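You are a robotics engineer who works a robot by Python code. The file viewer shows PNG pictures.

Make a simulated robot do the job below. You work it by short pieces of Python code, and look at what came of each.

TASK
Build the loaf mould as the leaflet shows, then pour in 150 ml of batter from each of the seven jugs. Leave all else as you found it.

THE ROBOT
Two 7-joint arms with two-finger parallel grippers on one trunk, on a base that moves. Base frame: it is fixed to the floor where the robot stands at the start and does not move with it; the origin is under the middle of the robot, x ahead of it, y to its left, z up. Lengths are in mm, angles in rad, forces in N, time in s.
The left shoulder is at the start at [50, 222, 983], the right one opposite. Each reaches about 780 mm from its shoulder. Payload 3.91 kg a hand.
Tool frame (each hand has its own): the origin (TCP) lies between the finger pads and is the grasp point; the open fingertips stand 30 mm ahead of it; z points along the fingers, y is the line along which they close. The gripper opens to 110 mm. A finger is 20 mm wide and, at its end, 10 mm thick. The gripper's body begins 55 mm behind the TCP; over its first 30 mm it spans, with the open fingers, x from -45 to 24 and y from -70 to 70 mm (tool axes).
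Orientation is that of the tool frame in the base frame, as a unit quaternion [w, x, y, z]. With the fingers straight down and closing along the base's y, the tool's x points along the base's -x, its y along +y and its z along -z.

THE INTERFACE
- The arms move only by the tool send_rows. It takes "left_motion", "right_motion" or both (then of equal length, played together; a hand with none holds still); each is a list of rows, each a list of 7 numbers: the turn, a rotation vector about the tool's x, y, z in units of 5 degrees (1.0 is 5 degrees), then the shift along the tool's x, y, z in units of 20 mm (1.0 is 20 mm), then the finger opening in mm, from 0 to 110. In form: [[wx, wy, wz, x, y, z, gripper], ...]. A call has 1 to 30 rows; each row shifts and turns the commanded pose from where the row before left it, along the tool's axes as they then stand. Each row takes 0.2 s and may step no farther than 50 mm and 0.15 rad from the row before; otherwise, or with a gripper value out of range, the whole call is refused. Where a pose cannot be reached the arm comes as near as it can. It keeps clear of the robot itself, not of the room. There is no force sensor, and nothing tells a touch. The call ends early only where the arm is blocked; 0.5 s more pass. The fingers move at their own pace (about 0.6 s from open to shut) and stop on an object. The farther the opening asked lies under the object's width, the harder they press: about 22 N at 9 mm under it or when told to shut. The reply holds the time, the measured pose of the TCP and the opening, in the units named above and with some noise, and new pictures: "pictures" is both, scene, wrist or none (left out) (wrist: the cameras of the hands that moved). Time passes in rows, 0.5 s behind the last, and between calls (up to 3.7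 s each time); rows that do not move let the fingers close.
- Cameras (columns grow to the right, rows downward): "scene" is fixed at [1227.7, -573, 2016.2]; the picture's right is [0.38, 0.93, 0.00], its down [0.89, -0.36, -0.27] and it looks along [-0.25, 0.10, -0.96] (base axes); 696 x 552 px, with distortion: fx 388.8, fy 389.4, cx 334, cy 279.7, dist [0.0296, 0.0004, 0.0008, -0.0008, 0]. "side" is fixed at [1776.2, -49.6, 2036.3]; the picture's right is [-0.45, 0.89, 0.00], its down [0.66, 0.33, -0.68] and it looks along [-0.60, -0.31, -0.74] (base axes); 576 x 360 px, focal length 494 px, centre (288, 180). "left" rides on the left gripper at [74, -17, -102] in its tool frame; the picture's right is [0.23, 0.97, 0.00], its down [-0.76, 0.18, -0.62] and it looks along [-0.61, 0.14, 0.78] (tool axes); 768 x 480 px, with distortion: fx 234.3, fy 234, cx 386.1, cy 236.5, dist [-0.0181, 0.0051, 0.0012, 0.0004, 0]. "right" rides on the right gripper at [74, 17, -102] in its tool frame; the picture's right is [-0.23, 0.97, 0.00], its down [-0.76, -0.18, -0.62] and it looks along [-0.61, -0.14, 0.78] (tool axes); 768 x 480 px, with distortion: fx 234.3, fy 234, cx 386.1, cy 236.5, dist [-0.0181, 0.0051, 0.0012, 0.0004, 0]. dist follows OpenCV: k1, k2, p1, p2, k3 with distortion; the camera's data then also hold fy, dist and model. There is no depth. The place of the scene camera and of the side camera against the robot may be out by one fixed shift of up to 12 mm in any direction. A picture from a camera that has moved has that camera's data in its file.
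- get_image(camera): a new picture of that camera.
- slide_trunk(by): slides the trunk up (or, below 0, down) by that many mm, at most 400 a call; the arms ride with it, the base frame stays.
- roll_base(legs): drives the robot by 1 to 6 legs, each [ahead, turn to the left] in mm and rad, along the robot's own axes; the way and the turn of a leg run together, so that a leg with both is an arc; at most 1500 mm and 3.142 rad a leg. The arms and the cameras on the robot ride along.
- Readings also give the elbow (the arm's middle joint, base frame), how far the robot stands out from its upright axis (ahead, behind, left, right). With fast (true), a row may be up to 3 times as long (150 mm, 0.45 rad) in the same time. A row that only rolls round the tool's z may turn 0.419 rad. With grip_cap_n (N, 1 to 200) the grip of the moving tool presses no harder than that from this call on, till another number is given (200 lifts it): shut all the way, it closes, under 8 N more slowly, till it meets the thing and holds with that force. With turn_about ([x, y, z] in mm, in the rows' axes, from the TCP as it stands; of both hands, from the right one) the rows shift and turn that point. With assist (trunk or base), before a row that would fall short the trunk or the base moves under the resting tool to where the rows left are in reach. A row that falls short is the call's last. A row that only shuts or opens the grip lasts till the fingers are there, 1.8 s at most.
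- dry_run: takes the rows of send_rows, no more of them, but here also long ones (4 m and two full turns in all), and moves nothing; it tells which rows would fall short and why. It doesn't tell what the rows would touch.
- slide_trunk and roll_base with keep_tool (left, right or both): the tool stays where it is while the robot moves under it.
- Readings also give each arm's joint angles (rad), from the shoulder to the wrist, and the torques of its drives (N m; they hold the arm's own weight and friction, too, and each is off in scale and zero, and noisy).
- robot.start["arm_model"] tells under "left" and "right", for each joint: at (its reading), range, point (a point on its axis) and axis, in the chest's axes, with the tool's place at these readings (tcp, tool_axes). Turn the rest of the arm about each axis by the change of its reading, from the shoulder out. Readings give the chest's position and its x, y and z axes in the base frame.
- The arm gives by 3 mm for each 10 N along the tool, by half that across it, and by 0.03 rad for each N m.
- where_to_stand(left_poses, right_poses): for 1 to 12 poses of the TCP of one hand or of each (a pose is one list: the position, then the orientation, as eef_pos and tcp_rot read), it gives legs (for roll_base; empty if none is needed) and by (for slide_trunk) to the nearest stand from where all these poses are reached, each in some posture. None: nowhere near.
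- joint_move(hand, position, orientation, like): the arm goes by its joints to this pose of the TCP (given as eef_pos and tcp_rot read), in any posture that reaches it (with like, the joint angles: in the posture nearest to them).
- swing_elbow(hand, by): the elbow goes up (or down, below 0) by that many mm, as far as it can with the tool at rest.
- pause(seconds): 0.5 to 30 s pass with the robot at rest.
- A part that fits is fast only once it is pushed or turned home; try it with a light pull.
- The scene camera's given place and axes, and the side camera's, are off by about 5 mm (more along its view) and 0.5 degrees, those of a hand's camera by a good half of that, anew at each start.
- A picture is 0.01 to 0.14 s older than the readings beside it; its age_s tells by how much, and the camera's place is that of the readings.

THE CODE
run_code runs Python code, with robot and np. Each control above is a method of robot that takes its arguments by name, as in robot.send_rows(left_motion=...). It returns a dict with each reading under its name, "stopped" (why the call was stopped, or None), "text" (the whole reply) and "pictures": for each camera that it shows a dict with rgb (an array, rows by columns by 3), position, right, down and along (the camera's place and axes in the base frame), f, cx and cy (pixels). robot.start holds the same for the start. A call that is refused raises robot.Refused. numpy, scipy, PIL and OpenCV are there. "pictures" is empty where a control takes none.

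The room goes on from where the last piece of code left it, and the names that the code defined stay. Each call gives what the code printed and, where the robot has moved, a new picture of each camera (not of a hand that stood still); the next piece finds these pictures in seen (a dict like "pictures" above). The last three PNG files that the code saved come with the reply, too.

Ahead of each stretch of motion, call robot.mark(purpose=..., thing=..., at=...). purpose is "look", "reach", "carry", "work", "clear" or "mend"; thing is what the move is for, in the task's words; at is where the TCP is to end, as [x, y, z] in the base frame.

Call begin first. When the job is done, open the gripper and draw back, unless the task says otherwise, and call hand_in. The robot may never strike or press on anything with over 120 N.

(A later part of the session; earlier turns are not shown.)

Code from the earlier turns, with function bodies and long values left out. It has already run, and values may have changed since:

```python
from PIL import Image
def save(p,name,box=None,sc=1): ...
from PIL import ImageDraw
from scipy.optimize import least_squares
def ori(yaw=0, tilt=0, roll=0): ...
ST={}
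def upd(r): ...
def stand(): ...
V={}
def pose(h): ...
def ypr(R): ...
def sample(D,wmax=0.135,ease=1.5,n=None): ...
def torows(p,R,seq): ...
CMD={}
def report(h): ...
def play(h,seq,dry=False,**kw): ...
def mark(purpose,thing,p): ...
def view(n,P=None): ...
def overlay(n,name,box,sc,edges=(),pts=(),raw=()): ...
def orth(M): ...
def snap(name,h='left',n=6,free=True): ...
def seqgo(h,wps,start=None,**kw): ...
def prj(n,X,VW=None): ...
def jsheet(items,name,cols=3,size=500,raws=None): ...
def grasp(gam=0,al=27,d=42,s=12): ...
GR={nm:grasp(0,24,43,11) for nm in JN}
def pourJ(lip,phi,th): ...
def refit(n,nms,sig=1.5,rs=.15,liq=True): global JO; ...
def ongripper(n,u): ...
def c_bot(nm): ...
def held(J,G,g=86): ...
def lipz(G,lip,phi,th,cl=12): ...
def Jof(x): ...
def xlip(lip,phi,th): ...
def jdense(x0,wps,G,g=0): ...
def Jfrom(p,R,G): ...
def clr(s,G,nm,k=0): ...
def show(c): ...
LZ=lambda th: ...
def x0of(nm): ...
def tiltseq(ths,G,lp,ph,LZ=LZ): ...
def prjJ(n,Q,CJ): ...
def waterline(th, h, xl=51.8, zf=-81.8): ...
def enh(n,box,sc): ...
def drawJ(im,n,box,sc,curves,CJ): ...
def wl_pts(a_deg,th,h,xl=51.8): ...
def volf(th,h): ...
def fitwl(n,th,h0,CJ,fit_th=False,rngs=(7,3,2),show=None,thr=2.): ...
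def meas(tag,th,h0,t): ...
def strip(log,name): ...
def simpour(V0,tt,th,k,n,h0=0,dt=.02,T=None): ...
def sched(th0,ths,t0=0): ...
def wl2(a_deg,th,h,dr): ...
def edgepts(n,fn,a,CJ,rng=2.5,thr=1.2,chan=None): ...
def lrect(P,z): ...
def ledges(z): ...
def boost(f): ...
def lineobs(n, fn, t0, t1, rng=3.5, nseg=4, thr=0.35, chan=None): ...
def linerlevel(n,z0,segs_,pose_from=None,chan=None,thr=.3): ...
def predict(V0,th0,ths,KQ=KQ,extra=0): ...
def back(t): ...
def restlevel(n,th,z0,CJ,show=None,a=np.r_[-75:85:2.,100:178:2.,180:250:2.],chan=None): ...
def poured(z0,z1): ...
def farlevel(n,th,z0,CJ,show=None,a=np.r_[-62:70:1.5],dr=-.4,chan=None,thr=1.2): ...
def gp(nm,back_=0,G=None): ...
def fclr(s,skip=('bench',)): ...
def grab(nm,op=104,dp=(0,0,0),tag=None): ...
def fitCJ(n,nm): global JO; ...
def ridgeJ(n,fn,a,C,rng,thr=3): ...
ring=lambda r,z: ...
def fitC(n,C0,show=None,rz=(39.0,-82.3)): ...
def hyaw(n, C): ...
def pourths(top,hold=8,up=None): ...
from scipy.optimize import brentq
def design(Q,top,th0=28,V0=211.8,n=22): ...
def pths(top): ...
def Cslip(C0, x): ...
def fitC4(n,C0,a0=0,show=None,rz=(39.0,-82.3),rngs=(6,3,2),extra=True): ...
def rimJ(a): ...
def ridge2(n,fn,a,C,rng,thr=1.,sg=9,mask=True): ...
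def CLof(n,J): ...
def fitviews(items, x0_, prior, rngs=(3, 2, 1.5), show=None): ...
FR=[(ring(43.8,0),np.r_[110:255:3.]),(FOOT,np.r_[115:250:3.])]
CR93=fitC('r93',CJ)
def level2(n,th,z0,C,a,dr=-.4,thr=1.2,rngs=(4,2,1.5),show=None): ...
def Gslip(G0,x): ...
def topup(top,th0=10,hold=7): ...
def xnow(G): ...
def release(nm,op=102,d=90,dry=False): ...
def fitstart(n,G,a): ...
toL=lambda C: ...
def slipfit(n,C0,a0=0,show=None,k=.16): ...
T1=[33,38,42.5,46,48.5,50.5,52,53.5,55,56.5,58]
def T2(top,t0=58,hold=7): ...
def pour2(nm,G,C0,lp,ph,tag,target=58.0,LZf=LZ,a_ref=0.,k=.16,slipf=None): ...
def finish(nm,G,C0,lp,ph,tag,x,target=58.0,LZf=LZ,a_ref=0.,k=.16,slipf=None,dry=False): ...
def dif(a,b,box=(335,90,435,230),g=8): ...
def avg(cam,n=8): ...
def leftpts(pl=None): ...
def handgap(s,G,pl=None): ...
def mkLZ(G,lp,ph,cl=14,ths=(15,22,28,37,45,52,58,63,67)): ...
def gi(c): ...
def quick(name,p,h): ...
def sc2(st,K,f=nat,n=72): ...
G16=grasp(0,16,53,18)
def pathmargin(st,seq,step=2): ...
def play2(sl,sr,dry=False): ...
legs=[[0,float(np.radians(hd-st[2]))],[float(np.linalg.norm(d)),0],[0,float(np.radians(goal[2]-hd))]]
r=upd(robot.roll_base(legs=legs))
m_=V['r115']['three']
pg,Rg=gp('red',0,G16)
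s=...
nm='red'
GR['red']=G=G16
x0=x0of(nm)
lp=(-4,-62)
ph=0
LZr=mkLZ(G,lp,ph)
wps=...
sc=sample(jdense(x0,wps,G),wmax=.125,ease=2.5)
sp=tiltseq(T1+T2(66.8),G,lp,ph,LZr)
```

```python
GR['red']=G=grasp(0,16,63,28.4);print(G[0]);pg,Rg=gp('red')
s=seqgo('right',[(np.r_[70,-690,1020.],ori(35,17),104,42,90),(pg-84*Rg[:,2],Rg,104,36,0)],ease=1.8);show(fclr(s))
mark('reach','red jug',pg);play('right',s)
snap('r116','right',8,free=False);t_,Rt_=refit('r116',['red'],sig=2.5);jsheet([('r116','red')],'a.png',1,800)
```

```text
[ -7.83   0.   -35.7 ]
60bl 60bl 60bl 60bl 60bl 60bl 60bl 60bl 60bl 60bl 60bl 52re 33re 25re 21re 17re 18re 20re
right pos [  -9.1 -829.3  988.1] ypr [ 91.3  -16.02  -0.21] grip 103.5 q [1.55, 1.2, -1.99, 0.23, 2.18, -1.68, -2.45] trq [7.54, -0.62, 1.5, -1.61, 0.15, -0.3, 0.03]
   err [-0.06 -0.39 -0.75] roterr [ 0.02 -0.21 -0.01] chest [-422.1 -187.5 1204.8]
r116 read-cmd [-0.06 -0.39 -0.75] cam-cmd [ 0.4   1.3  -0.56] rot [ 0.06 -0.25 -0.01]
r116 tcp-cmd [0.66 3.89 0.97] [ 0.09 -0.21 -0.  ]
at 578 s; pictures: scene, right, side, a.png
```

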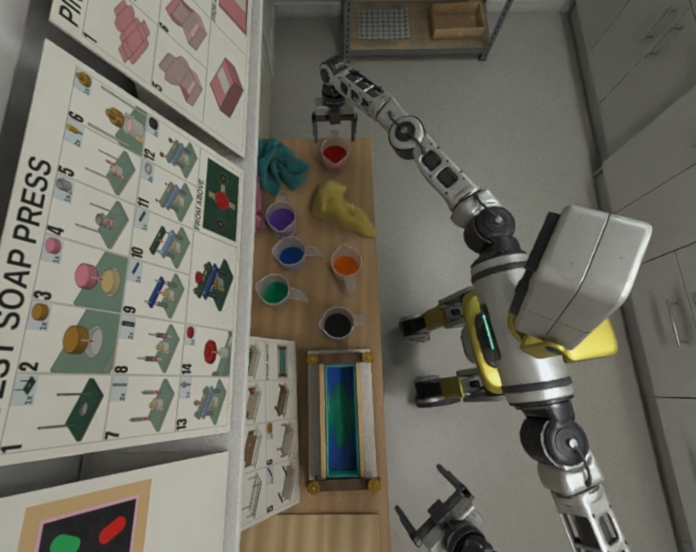

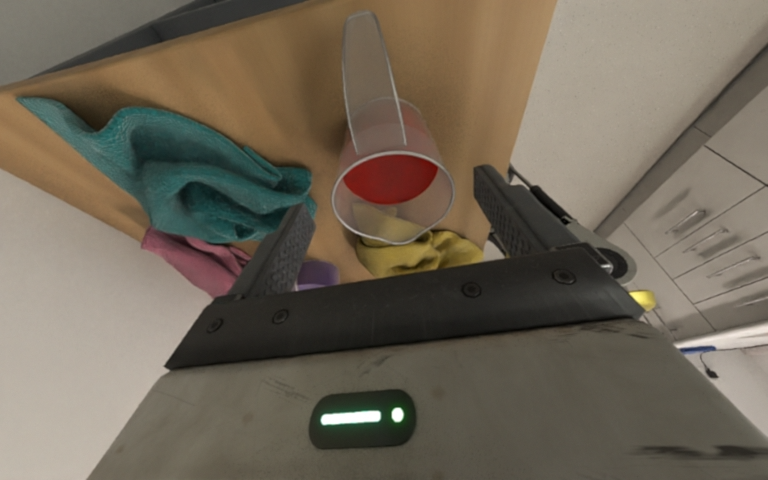

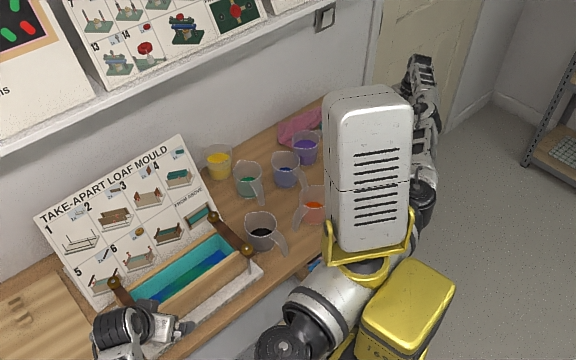

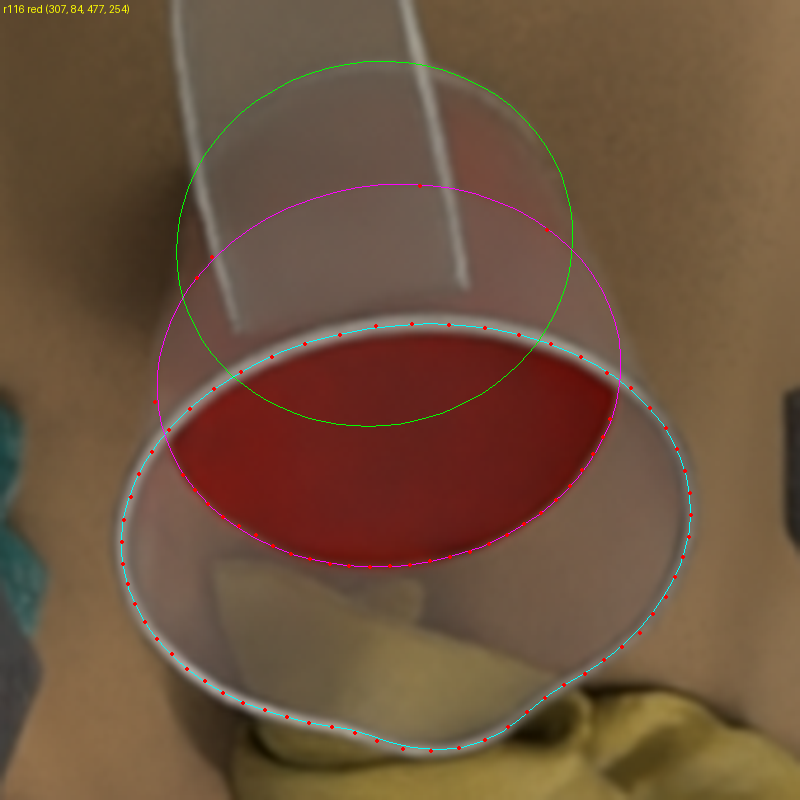

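```python
OFF=np.array([.5,3.8,1.4])
def bp(n,uv,z):
    f=lambda q:prj(n,np.array([[q[0],q[1],z]]))[0]-uv;o,_=view(n);return least_squares(f,o[:2]+[1,1]).x.round()
cc=[bp('r116',uv,z) for uv in((311,175),(316,207)) for z in(865,890)];print(cc)
assert min(c[0] for c in cc)>62
grab('red',104)
snap('r117','right',8,free=False)
def Cnom(G):
    G0=grasp(0,24,43,11);Rt=G0[1];pc=Rt.T@(CR93[0]-G0[0]);Rc=Rt.T@CR93[1];return G[0]+G[1]@pc,G[1]@Rc
def fitstart(n,G,a,show=None,F=None):
    C0=Cnom(G);x=fitviews([(n,lambda y:Cslip(C0,np.r_[y,a]),F or FR)],[0,0,0],lambda y:y/5,rngs=(6,3,1.5),show=show);return Cslip(C0,np.r_[x,a])
tl=np.mean([ypr(q[1])[1] for q in V['r117']['three'][:2]]);a_ref=.47-(tl+16.06);print(a_ref)
Cb=fitstart('r117',G,a_ref,'a.png')
zf=level2('r117',0,-38.8,toL(Cb),np.r_[-62:70:1.5]);print(zf,level2('r117',0,-38.8,toL(Cb),np.r_[125:175:1.5],thr=.6))
```

```text
[array([  76., -776.]), array([  64., -794.]), array([  92., -729.]), array([  78., -753.])]
12re 7re 7re 7re 7re 7re
right pos [  -9.5 -806.8  908.9] ypr [ 91.17 -15.88  -0.1 ] grip 85.5 q [1.33, 1.27, -1.92, 0.48, 2.28, -1.44, -2.36] trq [7.38, 2.51, 2.64, -2.04, 0.23, -0.23, 0.01]
   err [ 0.17  0.35 -0.3 ] roterr [-0.12 -0.1  -0.11] chest [-422.2 -187.5 1204.8]
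r117 read-cmd [ 0.17  0.35 -0.3 ] cam-cmd [-0.15  1.61 -0.16] rot [-0.04 -0.09 -0.1 ]
0.37282219744517886
['r117'] [ 0.37 -0.29  0.37] med 0.11 [33, 40]
(np.float64(-38.11), 83) (np.float64(-38.55), 32)
at 581 s; pictures: scene, right, side, a.png
```

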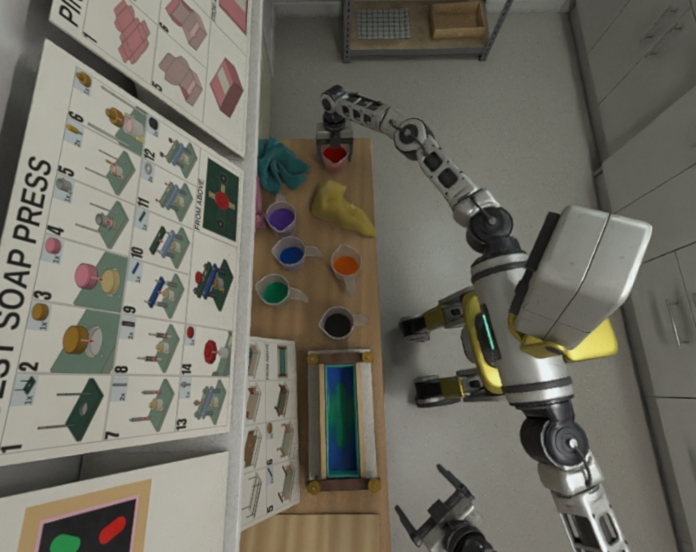

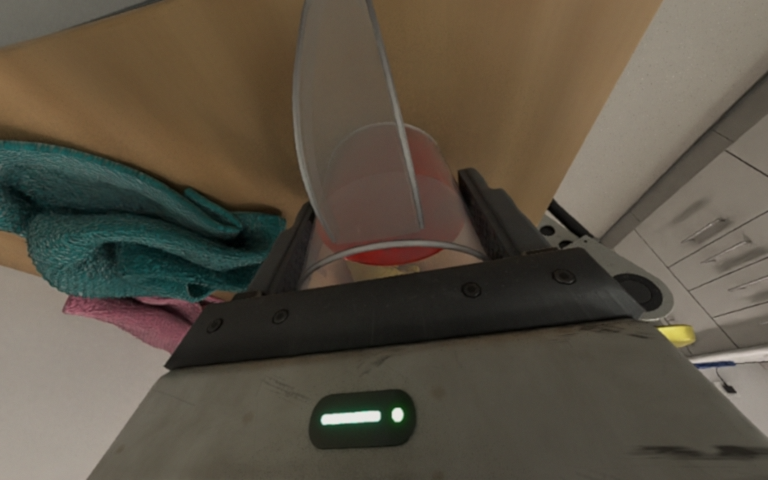

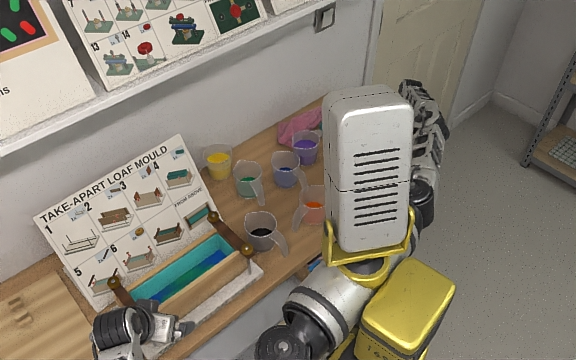

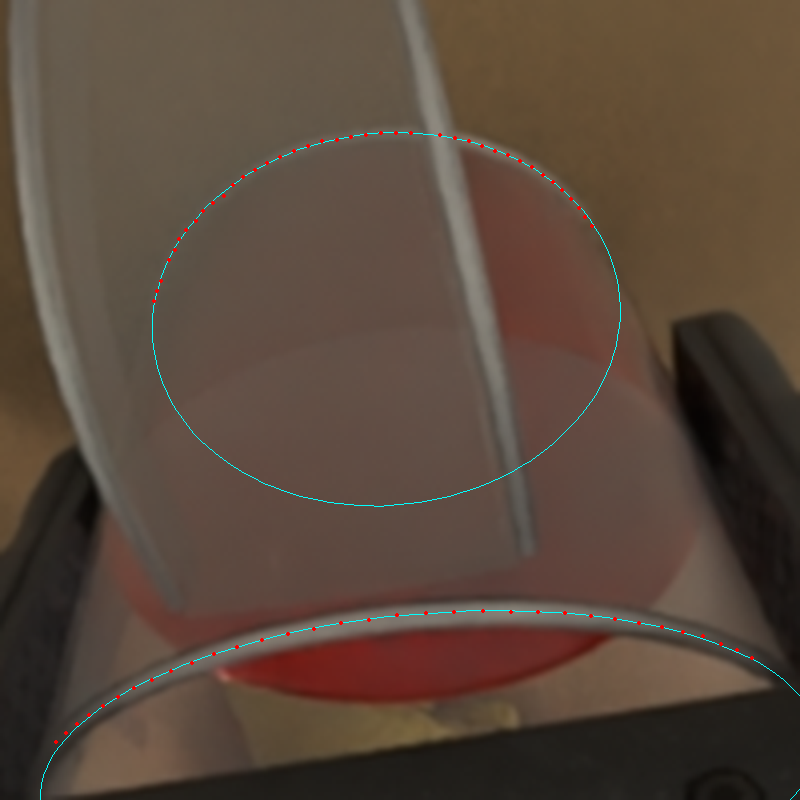

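```python
z_start=zf[0];LZr=mkLZ(G,lp,ph)
wps=[(x0+[6,8,100,-3,0],22,45),(np.r_[70,-660,1056,66,0],40,60),(np.r_[65,-480,1070,35,0],42,80),(np.r_[-25,-235,1138,6,4],42,70),(np.r_[-55,-95,1118,0,16],36,30),(xlip(np.r_[lp,LZr(28)],ph,28),26,0)]
s=sample(jdense(x0,wps,G),wmax=.125,ease=2.5);c_=clr(s,G,nm);print(len(s));show(c_);print(pathmargin(stand(),s))
txt=robot.dry_run(right_motion=torows(*CMD['right'],s))['text'];print(txt)
if 'every row' in txt and min(c[0] for c in c_)>11:
    mark('carry','red jug',s[-1][0]);play('right',s)
    snap('r118','right',6,free=False);snap('l118','left',4,free=False);x=slipfit('r118',Cb,k=.2)
    J28=pourJ(np.r_[lp,LZr(28)],ph,28);Rr=rimJ(np.r_[0:361:3.])@J28[1].T+J28[0]
    overlay('l118','a.png',(250,100,500,280),5,edges=[((lp[0],lp[1],LZr(28)),(lp[0],lp[1],902),'red')],pts=list(Rr[::6]))
    nuts=[(x_,y_,1008) for x_ in(-71.8,70.2) for y_ in(-142.4,153.3)]
    overlay('r118','b.png',(0,0,768,300),2,pts=[np.array(q) for q in nuts])
```

```text
[np.float64(1069.0), np.float64(1064.0), np.float64(1059.0), np.float64(1047.0), np.float64(1031.0), np.float64(1020.0), np.float64(1012.0), np.float64(1005.0), np.float64(1001.0)]
27
15cl 17cl 16cl 15cl 23cl 39cl 42cl 45cl 48cl 33pu 34pu 40bl 41bl 48bl 58or 60bl 60gr 60gr 60or 58mo 41mo 37mo 31mo 21mo 15mo 18mo 14mo
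[0.49, 0.52, 0.44, 0.38, 0.57, 0.54, 0.65, 0.47, 0.37, 0.37, 0.49, 0.64, 0.48, 0.44, 0.44]
every row is in reach
right pos [ -74.7  -64.3 1053.8] ypr [ 0.15 11.88  0.02] grip 85.5 q [1.82, 0.04, -1.74, 1.5, 2.04, -1.44, 1.53] trq [14.86, 0.72, 6.77, -1.35, 0.27, -0.13, 0.04]
   err [-0.1   1.46 -0.65] roterr [ 0.02 -0.12  0.14] chest [-424.5 -187.3 1203.2]
r118 read-cmd [-0.1   1.46 -0.65] cam-cmd [-0.58  0.54 -1.44] rot [-0.02 -0.09  0.08]
l118 read-cmd [ 0.02  0.22 -0.2 ] cam-cmd [1.54 0.3  1.92] rot [0.04 0.02 0.01]
['r118'] [-0.01 -0.02  0.01  0.05] med 0.18 [33, 28]
at 586 s; pictures: scene, right, side, a.png, b.png
```

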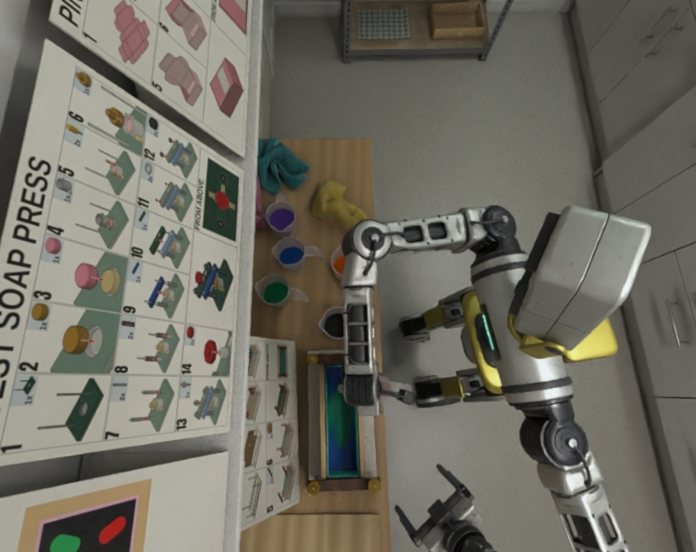

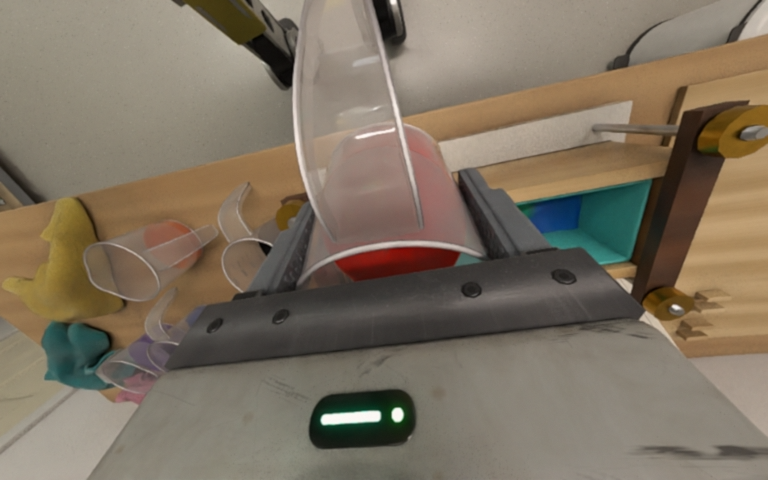

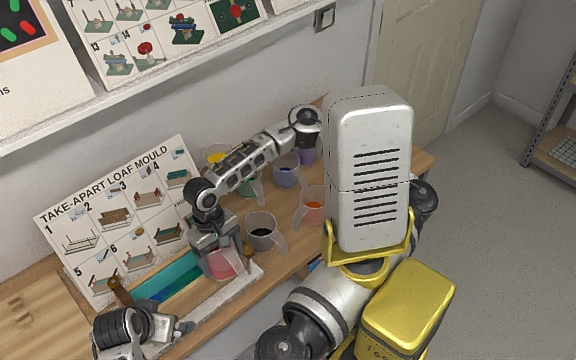

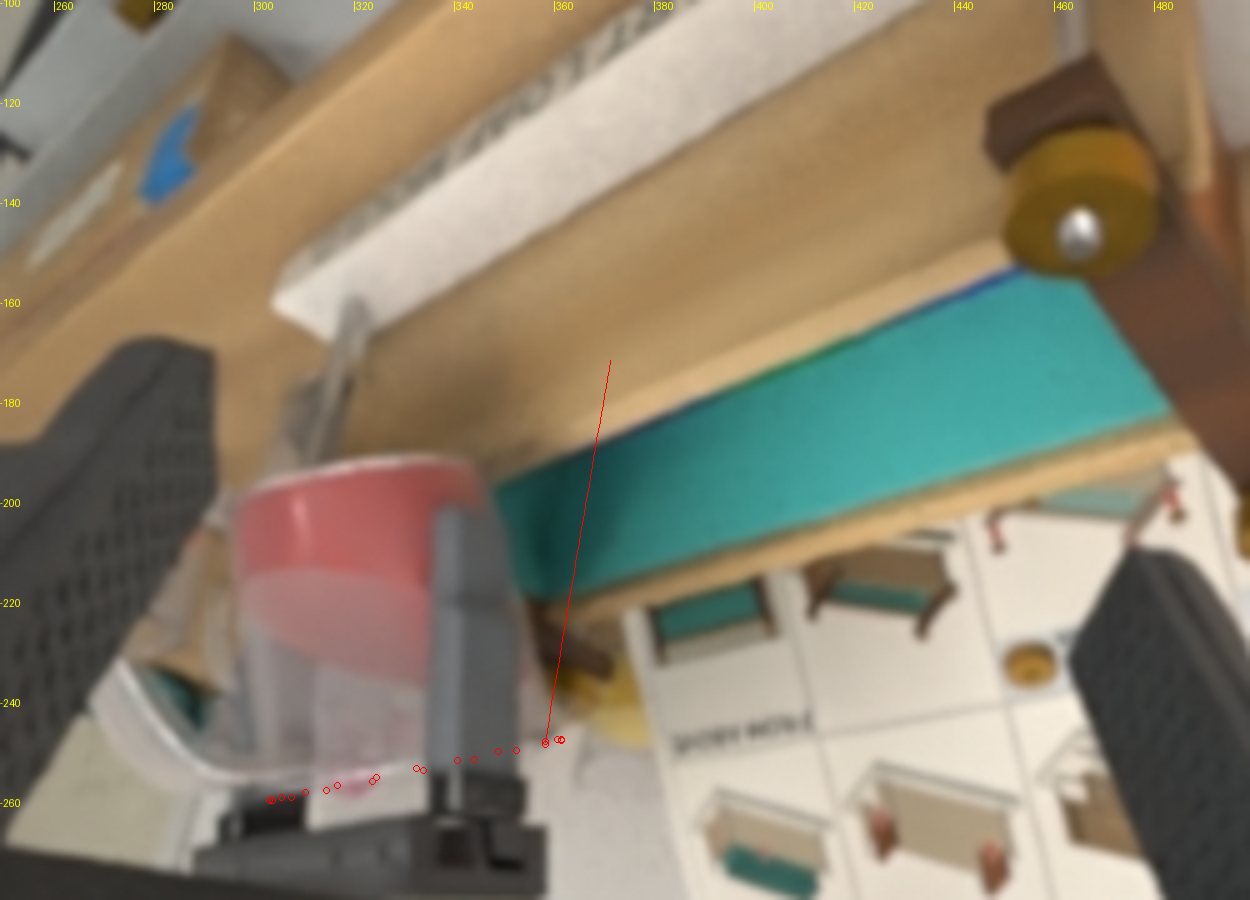

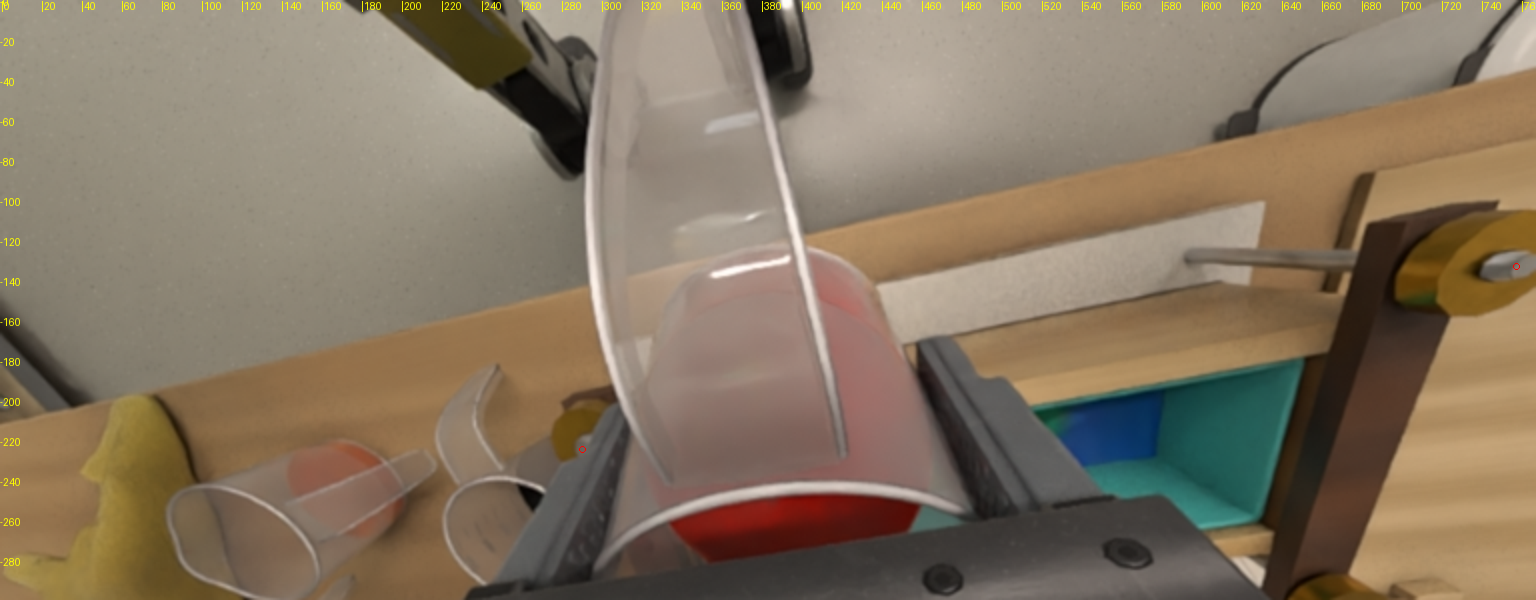

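```python
def dopour(nm,G,Cb,a_ref,lp,ph,LZf,tag,z_start,target=57.6,k=.16,slipf=None):
    slipf=slipf or slipfit
    sp=tiltseq(T1,G,lp,ph,LZf);mark('work',nm+' jug',tiltseq([15],G,lp,ph,LZf)[0][0]);play('right',sp);t1_=ST['time']
    pB=gi('left');quick('r%sa'%tag,gi('right'),'right')
    try: x=slipf('r%sa'%tag,Cb,k=k)
    except Exception as e: print('fit failed',e);x=np.zeros(4)
    if not -8<x[3]<1: print('odd fit');x=np.zeros(4)
    big=x[3]<-.8;Gs=Cslip(G,x) if big else G;t0=58+(x[3] if big else 0);da=a_ref+(0 if big else min(x[3],0))
    V1=predict(211.8,28,[t+a_ref+min(x[3],0) for t in T1],extra=1.6)[0]
    top=brentq(lambda tp:predict(V1,t0+da,[t+da for t in T2(tp,t0)])[0]-target,63,70,xtol=.01);print('V1',V1,'top',top)
    sp=tiltseq(T2(top,t0),Gs,lp,ph,LZf);play('right',sp);print('gap',ST['time']-t1_-len(sp)*.2-.5)
    snap('r'+tag,'right',8,free=False)
    x2=slipf('r'+tag,Cb,a0=x[3],k=k);th=15+x2[3]-(x[3] if big else 0)+a_ref-.45
    z=farlevel('r'+tag,th,-68.4,toL(Cslip(Cb,x2)),'a.png');print('poured',poured(-38.8,z-(z_start+38.5)))
    return x2,pB
x,pB=dopour('red',G,Cb,a_ref,lp,ph,LZr,'119',z_start,k=.2)
save(pB,'b.png',(250,100,500,280),5)
```

```text
right pos [ -66.2  -66.4 1043.6] ypr [-0.05 41.95 -0.01] grip 85.4 q [1.58, -0.03, -1.66, 1.07, 2.31, -1.74, 1.27] trq [15.15, -0.96, 6.12, 0.07, 0.81, -0.34, 0.02]
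   err [ 0.64 -0.57  0.67] roterr [-0.01 -0.05 -0.04] chest [-424.5 -187.3 1203.2]
['r119a'] [ 0.25 -0.01  0.    0.07] med 0.2 [34, 36]
V1 105.60223382052926 top 66.53744923534724
right pos [ -72.   -65.4 1048. ] ypr [-0.06 -1.05  0.11] grip 85.3 q [1.91, 0.02, -1.8, 1.63, 1.89, -1.34, 1.67] trq [12.42, 0.89, 5.7, -1.26, -0.04, -0.06, 0.04]
   err [ 0.16  0.36 -0.76] roterr [ 0.11 -0.05 -0.06] chest [-423.6 -186.9 1202.5]
gap 1.8999999999999315
r119 read-cmd [ 0.16  0.36 -0.76] cam-cmd [0.3  0.59 0.64] rot [ 0.08 -0.03 -0.05]
['r119'] [0.13 0.03 0.03 0.36] med 0.29 [33, 38]
r119 level on axis -67.57 n 74 med 0.20
poured 145.47957646606162
at 595 s; pictures: scene, right, side, a.png, b.png
```

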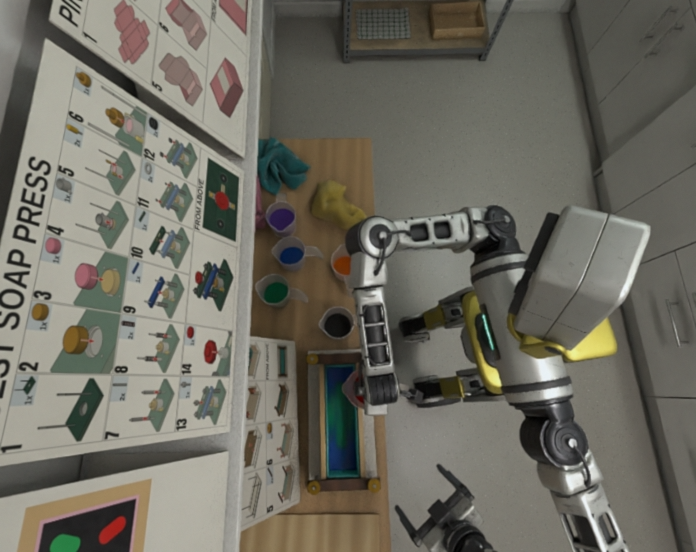

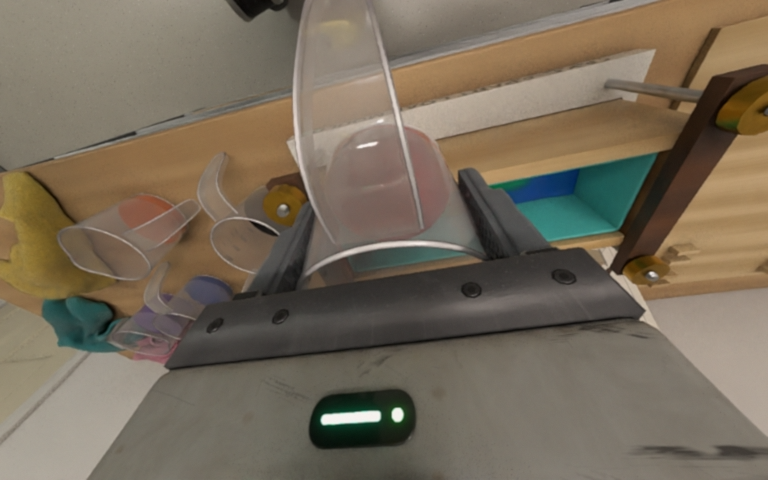

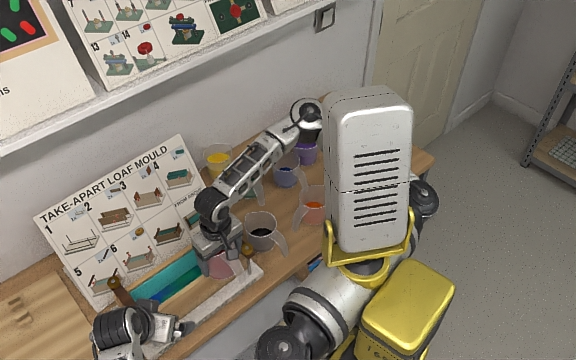

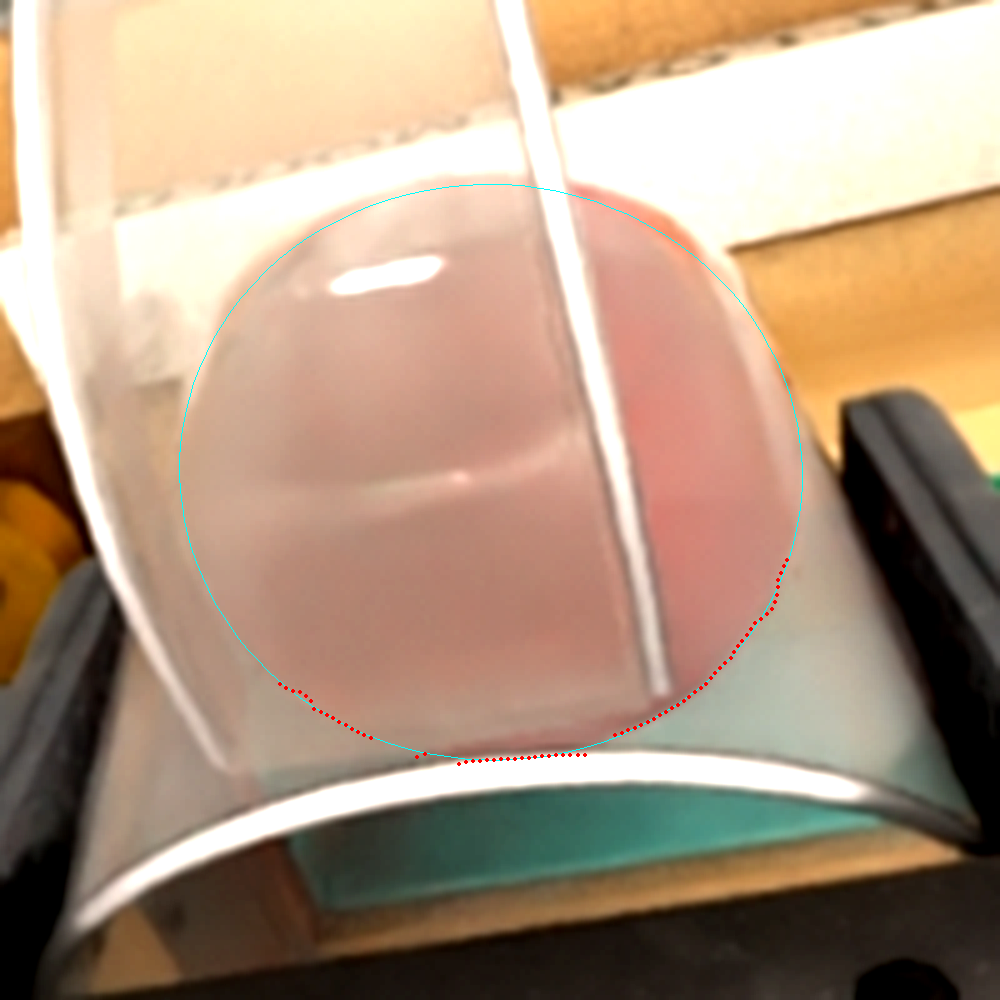

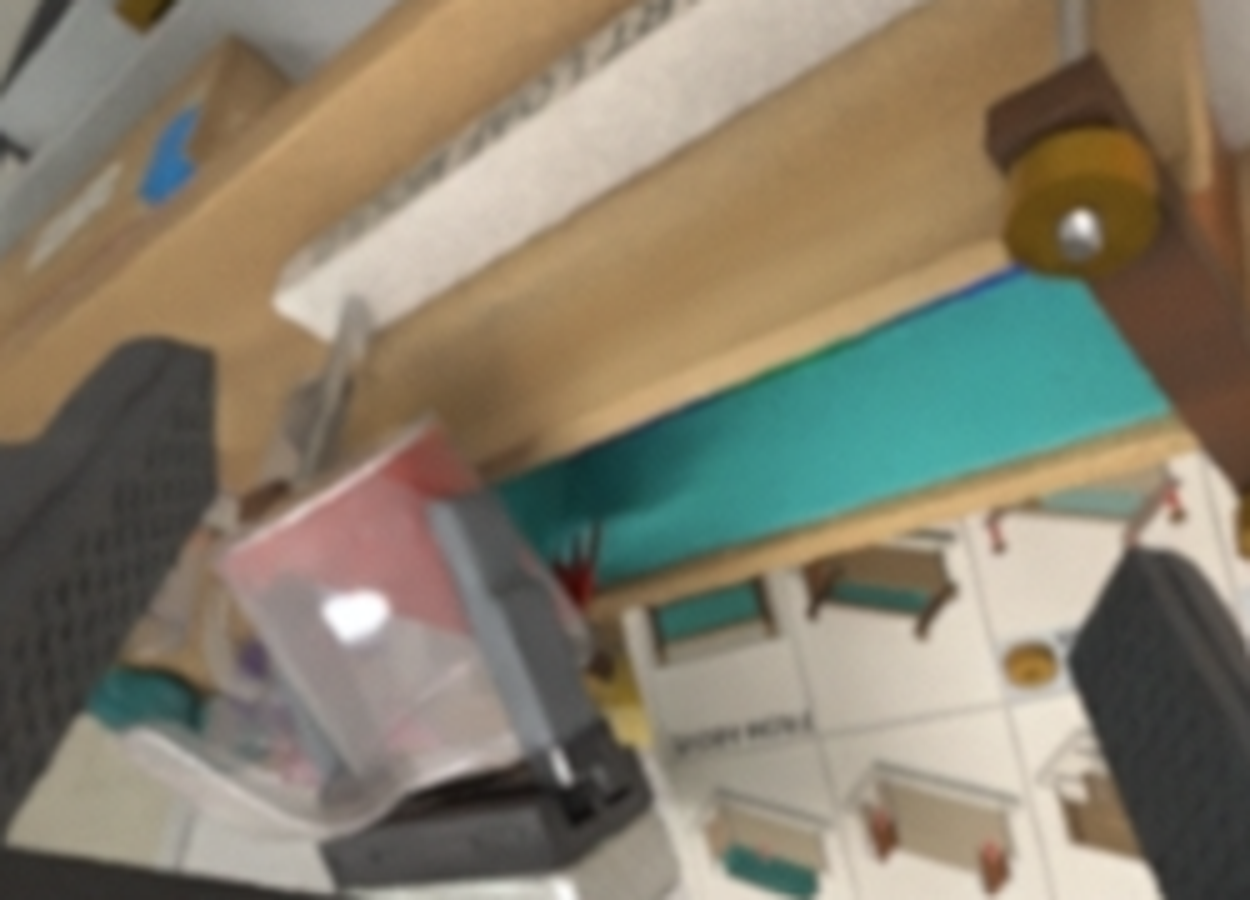

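```python
im=Image.fromarray(pB['rgb']).crop((340,185,400,245)).resize((1020,1020),Image.BICUBIC);im=Image.fromarray((255*(np.array(im)/255)**.7).astype('u1'));d=ImageDraw.Draw(im)
for z_ in(930,945,960,975,990,1012):
    u,v=(prj('l118',np.array([[lp[0]+3,lp[1],z_]]))[0]+.5-[340,185])*17;d.text((u+60,v-5),'- %d'%z_,fill='white');d.ellipse([u-2,v-2,u+2,v+2],fill='white')
im.save('a.png')
A=avg('scene',6);Image.fromarray((255*(A/255)**.7).astype('u1')).crop((240,280,480,552)).resize((1200,1360),Image.LANCZOS).save('b.png')
A=avg('side',6);Image.fromarray((255*(A/255)**.8).astype('u1')).crop((80,190,340,360)).resize((1560,1020),Image.LANCZOS).save('c.png')
```

```text
at 595 s; pictures: a.png, b.png, c.png
```

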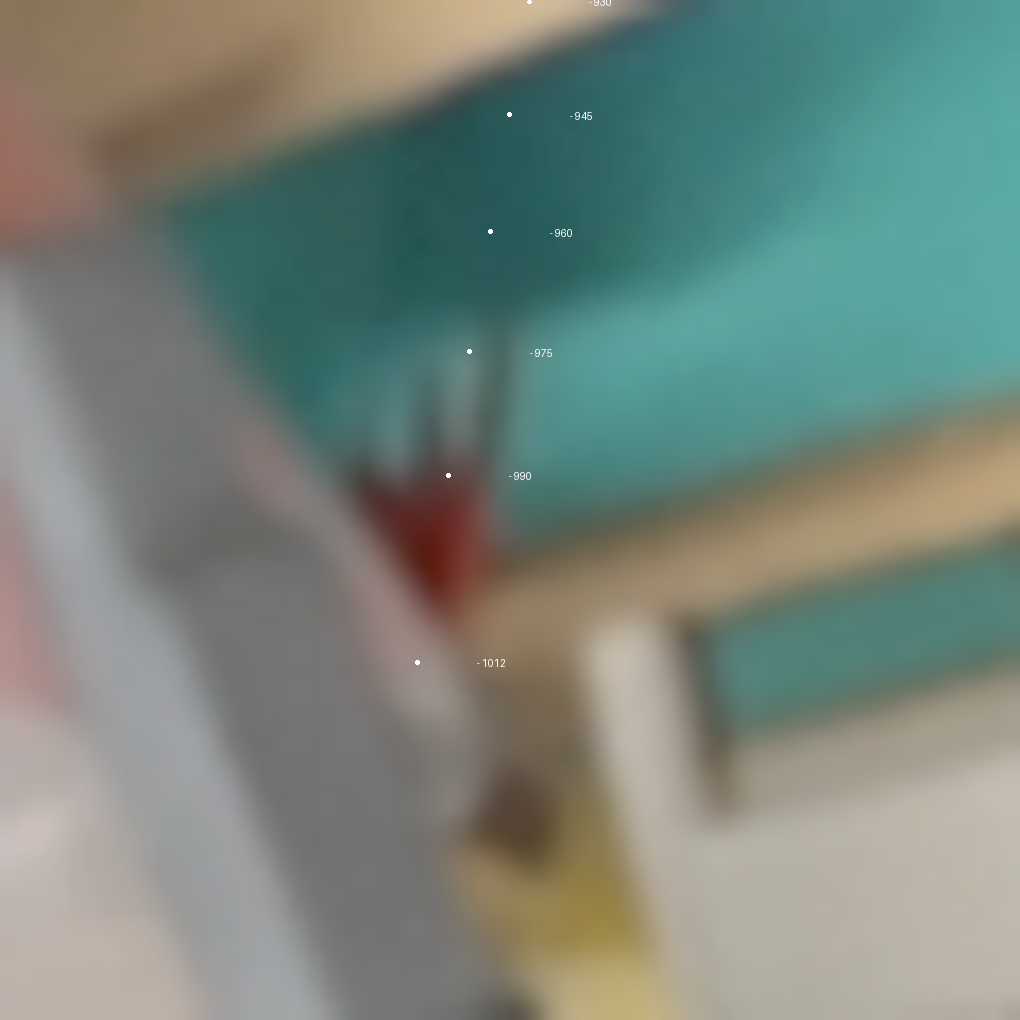

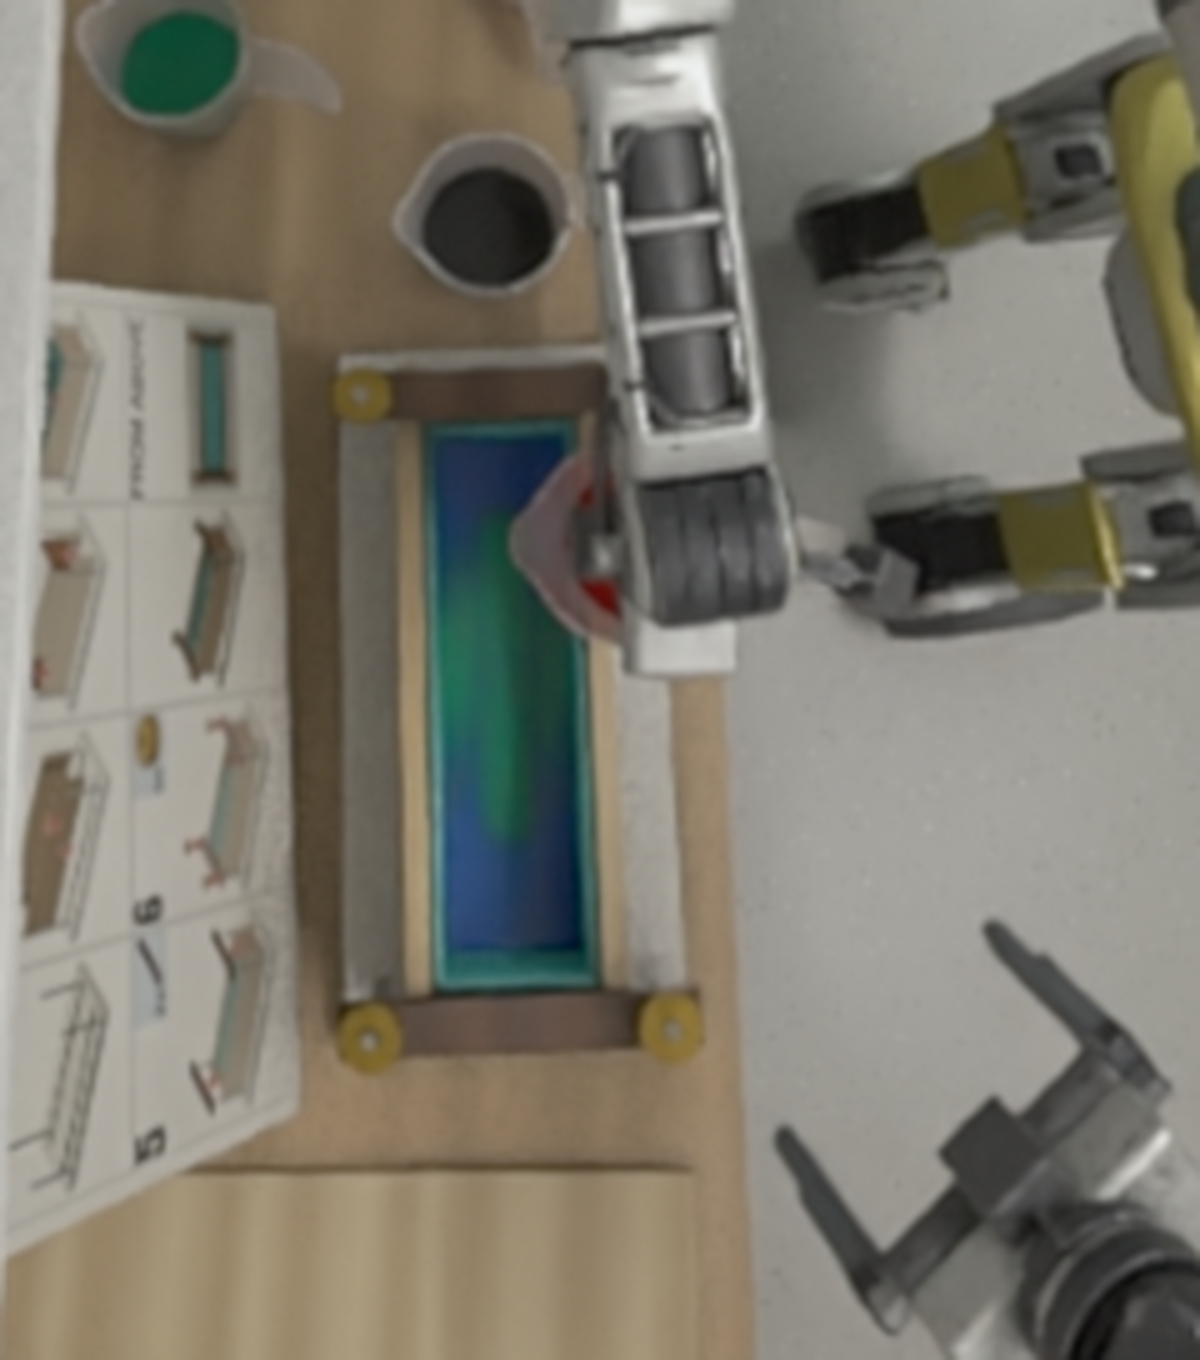

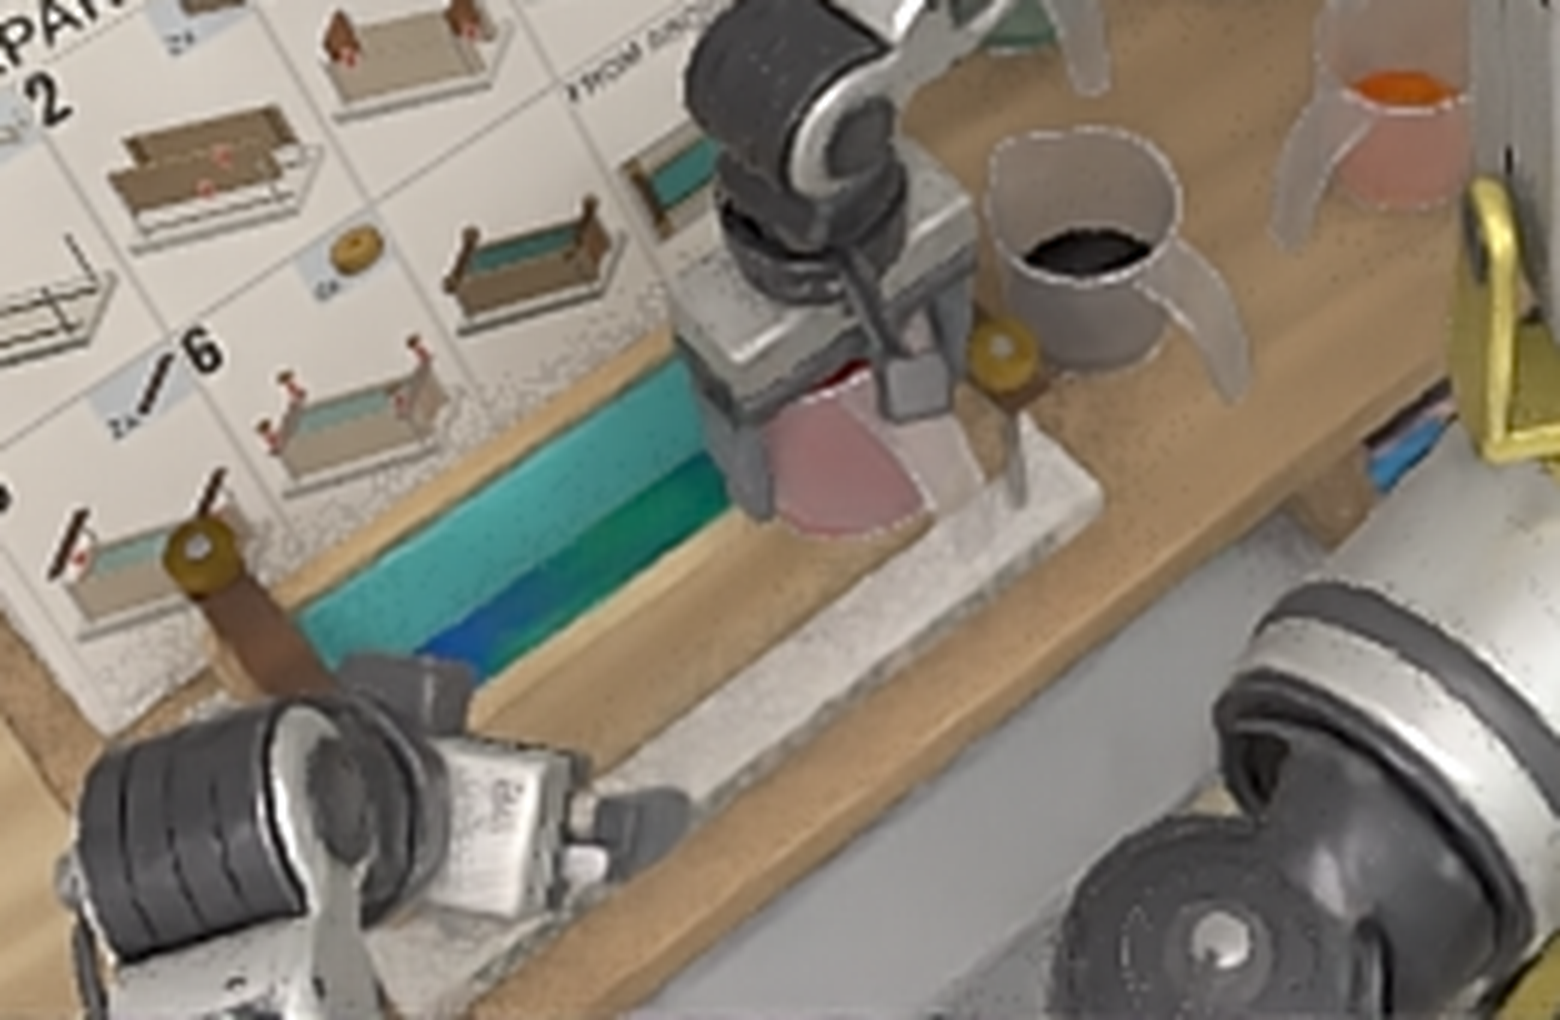

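```python
xs=xnow(G);print(xs)
wps=[(np.r_[-50,-105,1124,0,7],28,30),(np.r_[-25,-235,1138,6,1],42,70),(np.r_[65,-480,1070,35,0],42,80),(np.r_[70,-660,1056,66,0],42,60),(x0+[6,8,100,-3,0],40,45),(x0+[0,0,12,0,0],26,4),(x0+[0,0,-.5,0,0],8,0)]
s=sample(jdense(xs,wps,G),wmax=.135,ease=1.8);c_=clr(s,G,nm);print(len(s));show(c_)
txt=robot.dry_run(right_motion=torows(*CMD['right'],s))['text'];print(txt)
if 'every row' in txt and min(c[0] for c in c_)>11:
    mark('carry','red jug',s[-1][0]);play('right',s)
    snap('r120','right',8,free=False)
    x=slipfit('r120',Cb,k=.2);z=farlevel('r120',0,-68.3,toL(Cslip(Cb,x)),'a.png');print(poured(-38.8,z),poured(-38.8,z-(z_start+38.5)))
```

```text
[ -54.81  -62.   1082.61   -0.     15.  ]
26
18mo 13mo 30mo 38mo 42mo 56mo 60or 60gr 60gr 60bl 57or 48bl 41bl 40pu 33pu 34pu 47cl 45cl 42cl 37cl 20cl 16cl 17cl 16cl 14cl 12cl
every row is in reach
right pos [ -10.8 -807.6  908.9] ypr [ 91.04 -15.75   0.01] grip 85.3 q [1.34, 1.27, -1.95, 0.47, 2.29, -1.44, -2.37] trq [6.43, 2.34, 2.37, -1.06, 0.19, -0.2, 0.07]
   err [-1.13 -0.46  0.2 ] roterr [-0.25  0.01 -0.21] chest [-423.2 -186.3 1204.8]
r120 read-cmd [-1.13 -0.46  0.2 ] cam-cmd [-0.89  1.9  -1.22] rot [-0.21 -0.02 -0.16]
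['r120'] [-0.08  0.02 -0.06  0.08] med 0.18 [32, 38]
r120 level on axis -68.49 n 73 med 0.10
147.99347698309012 149.85585680143217
at 601 s; pictures: scene, right, side, a.png
```

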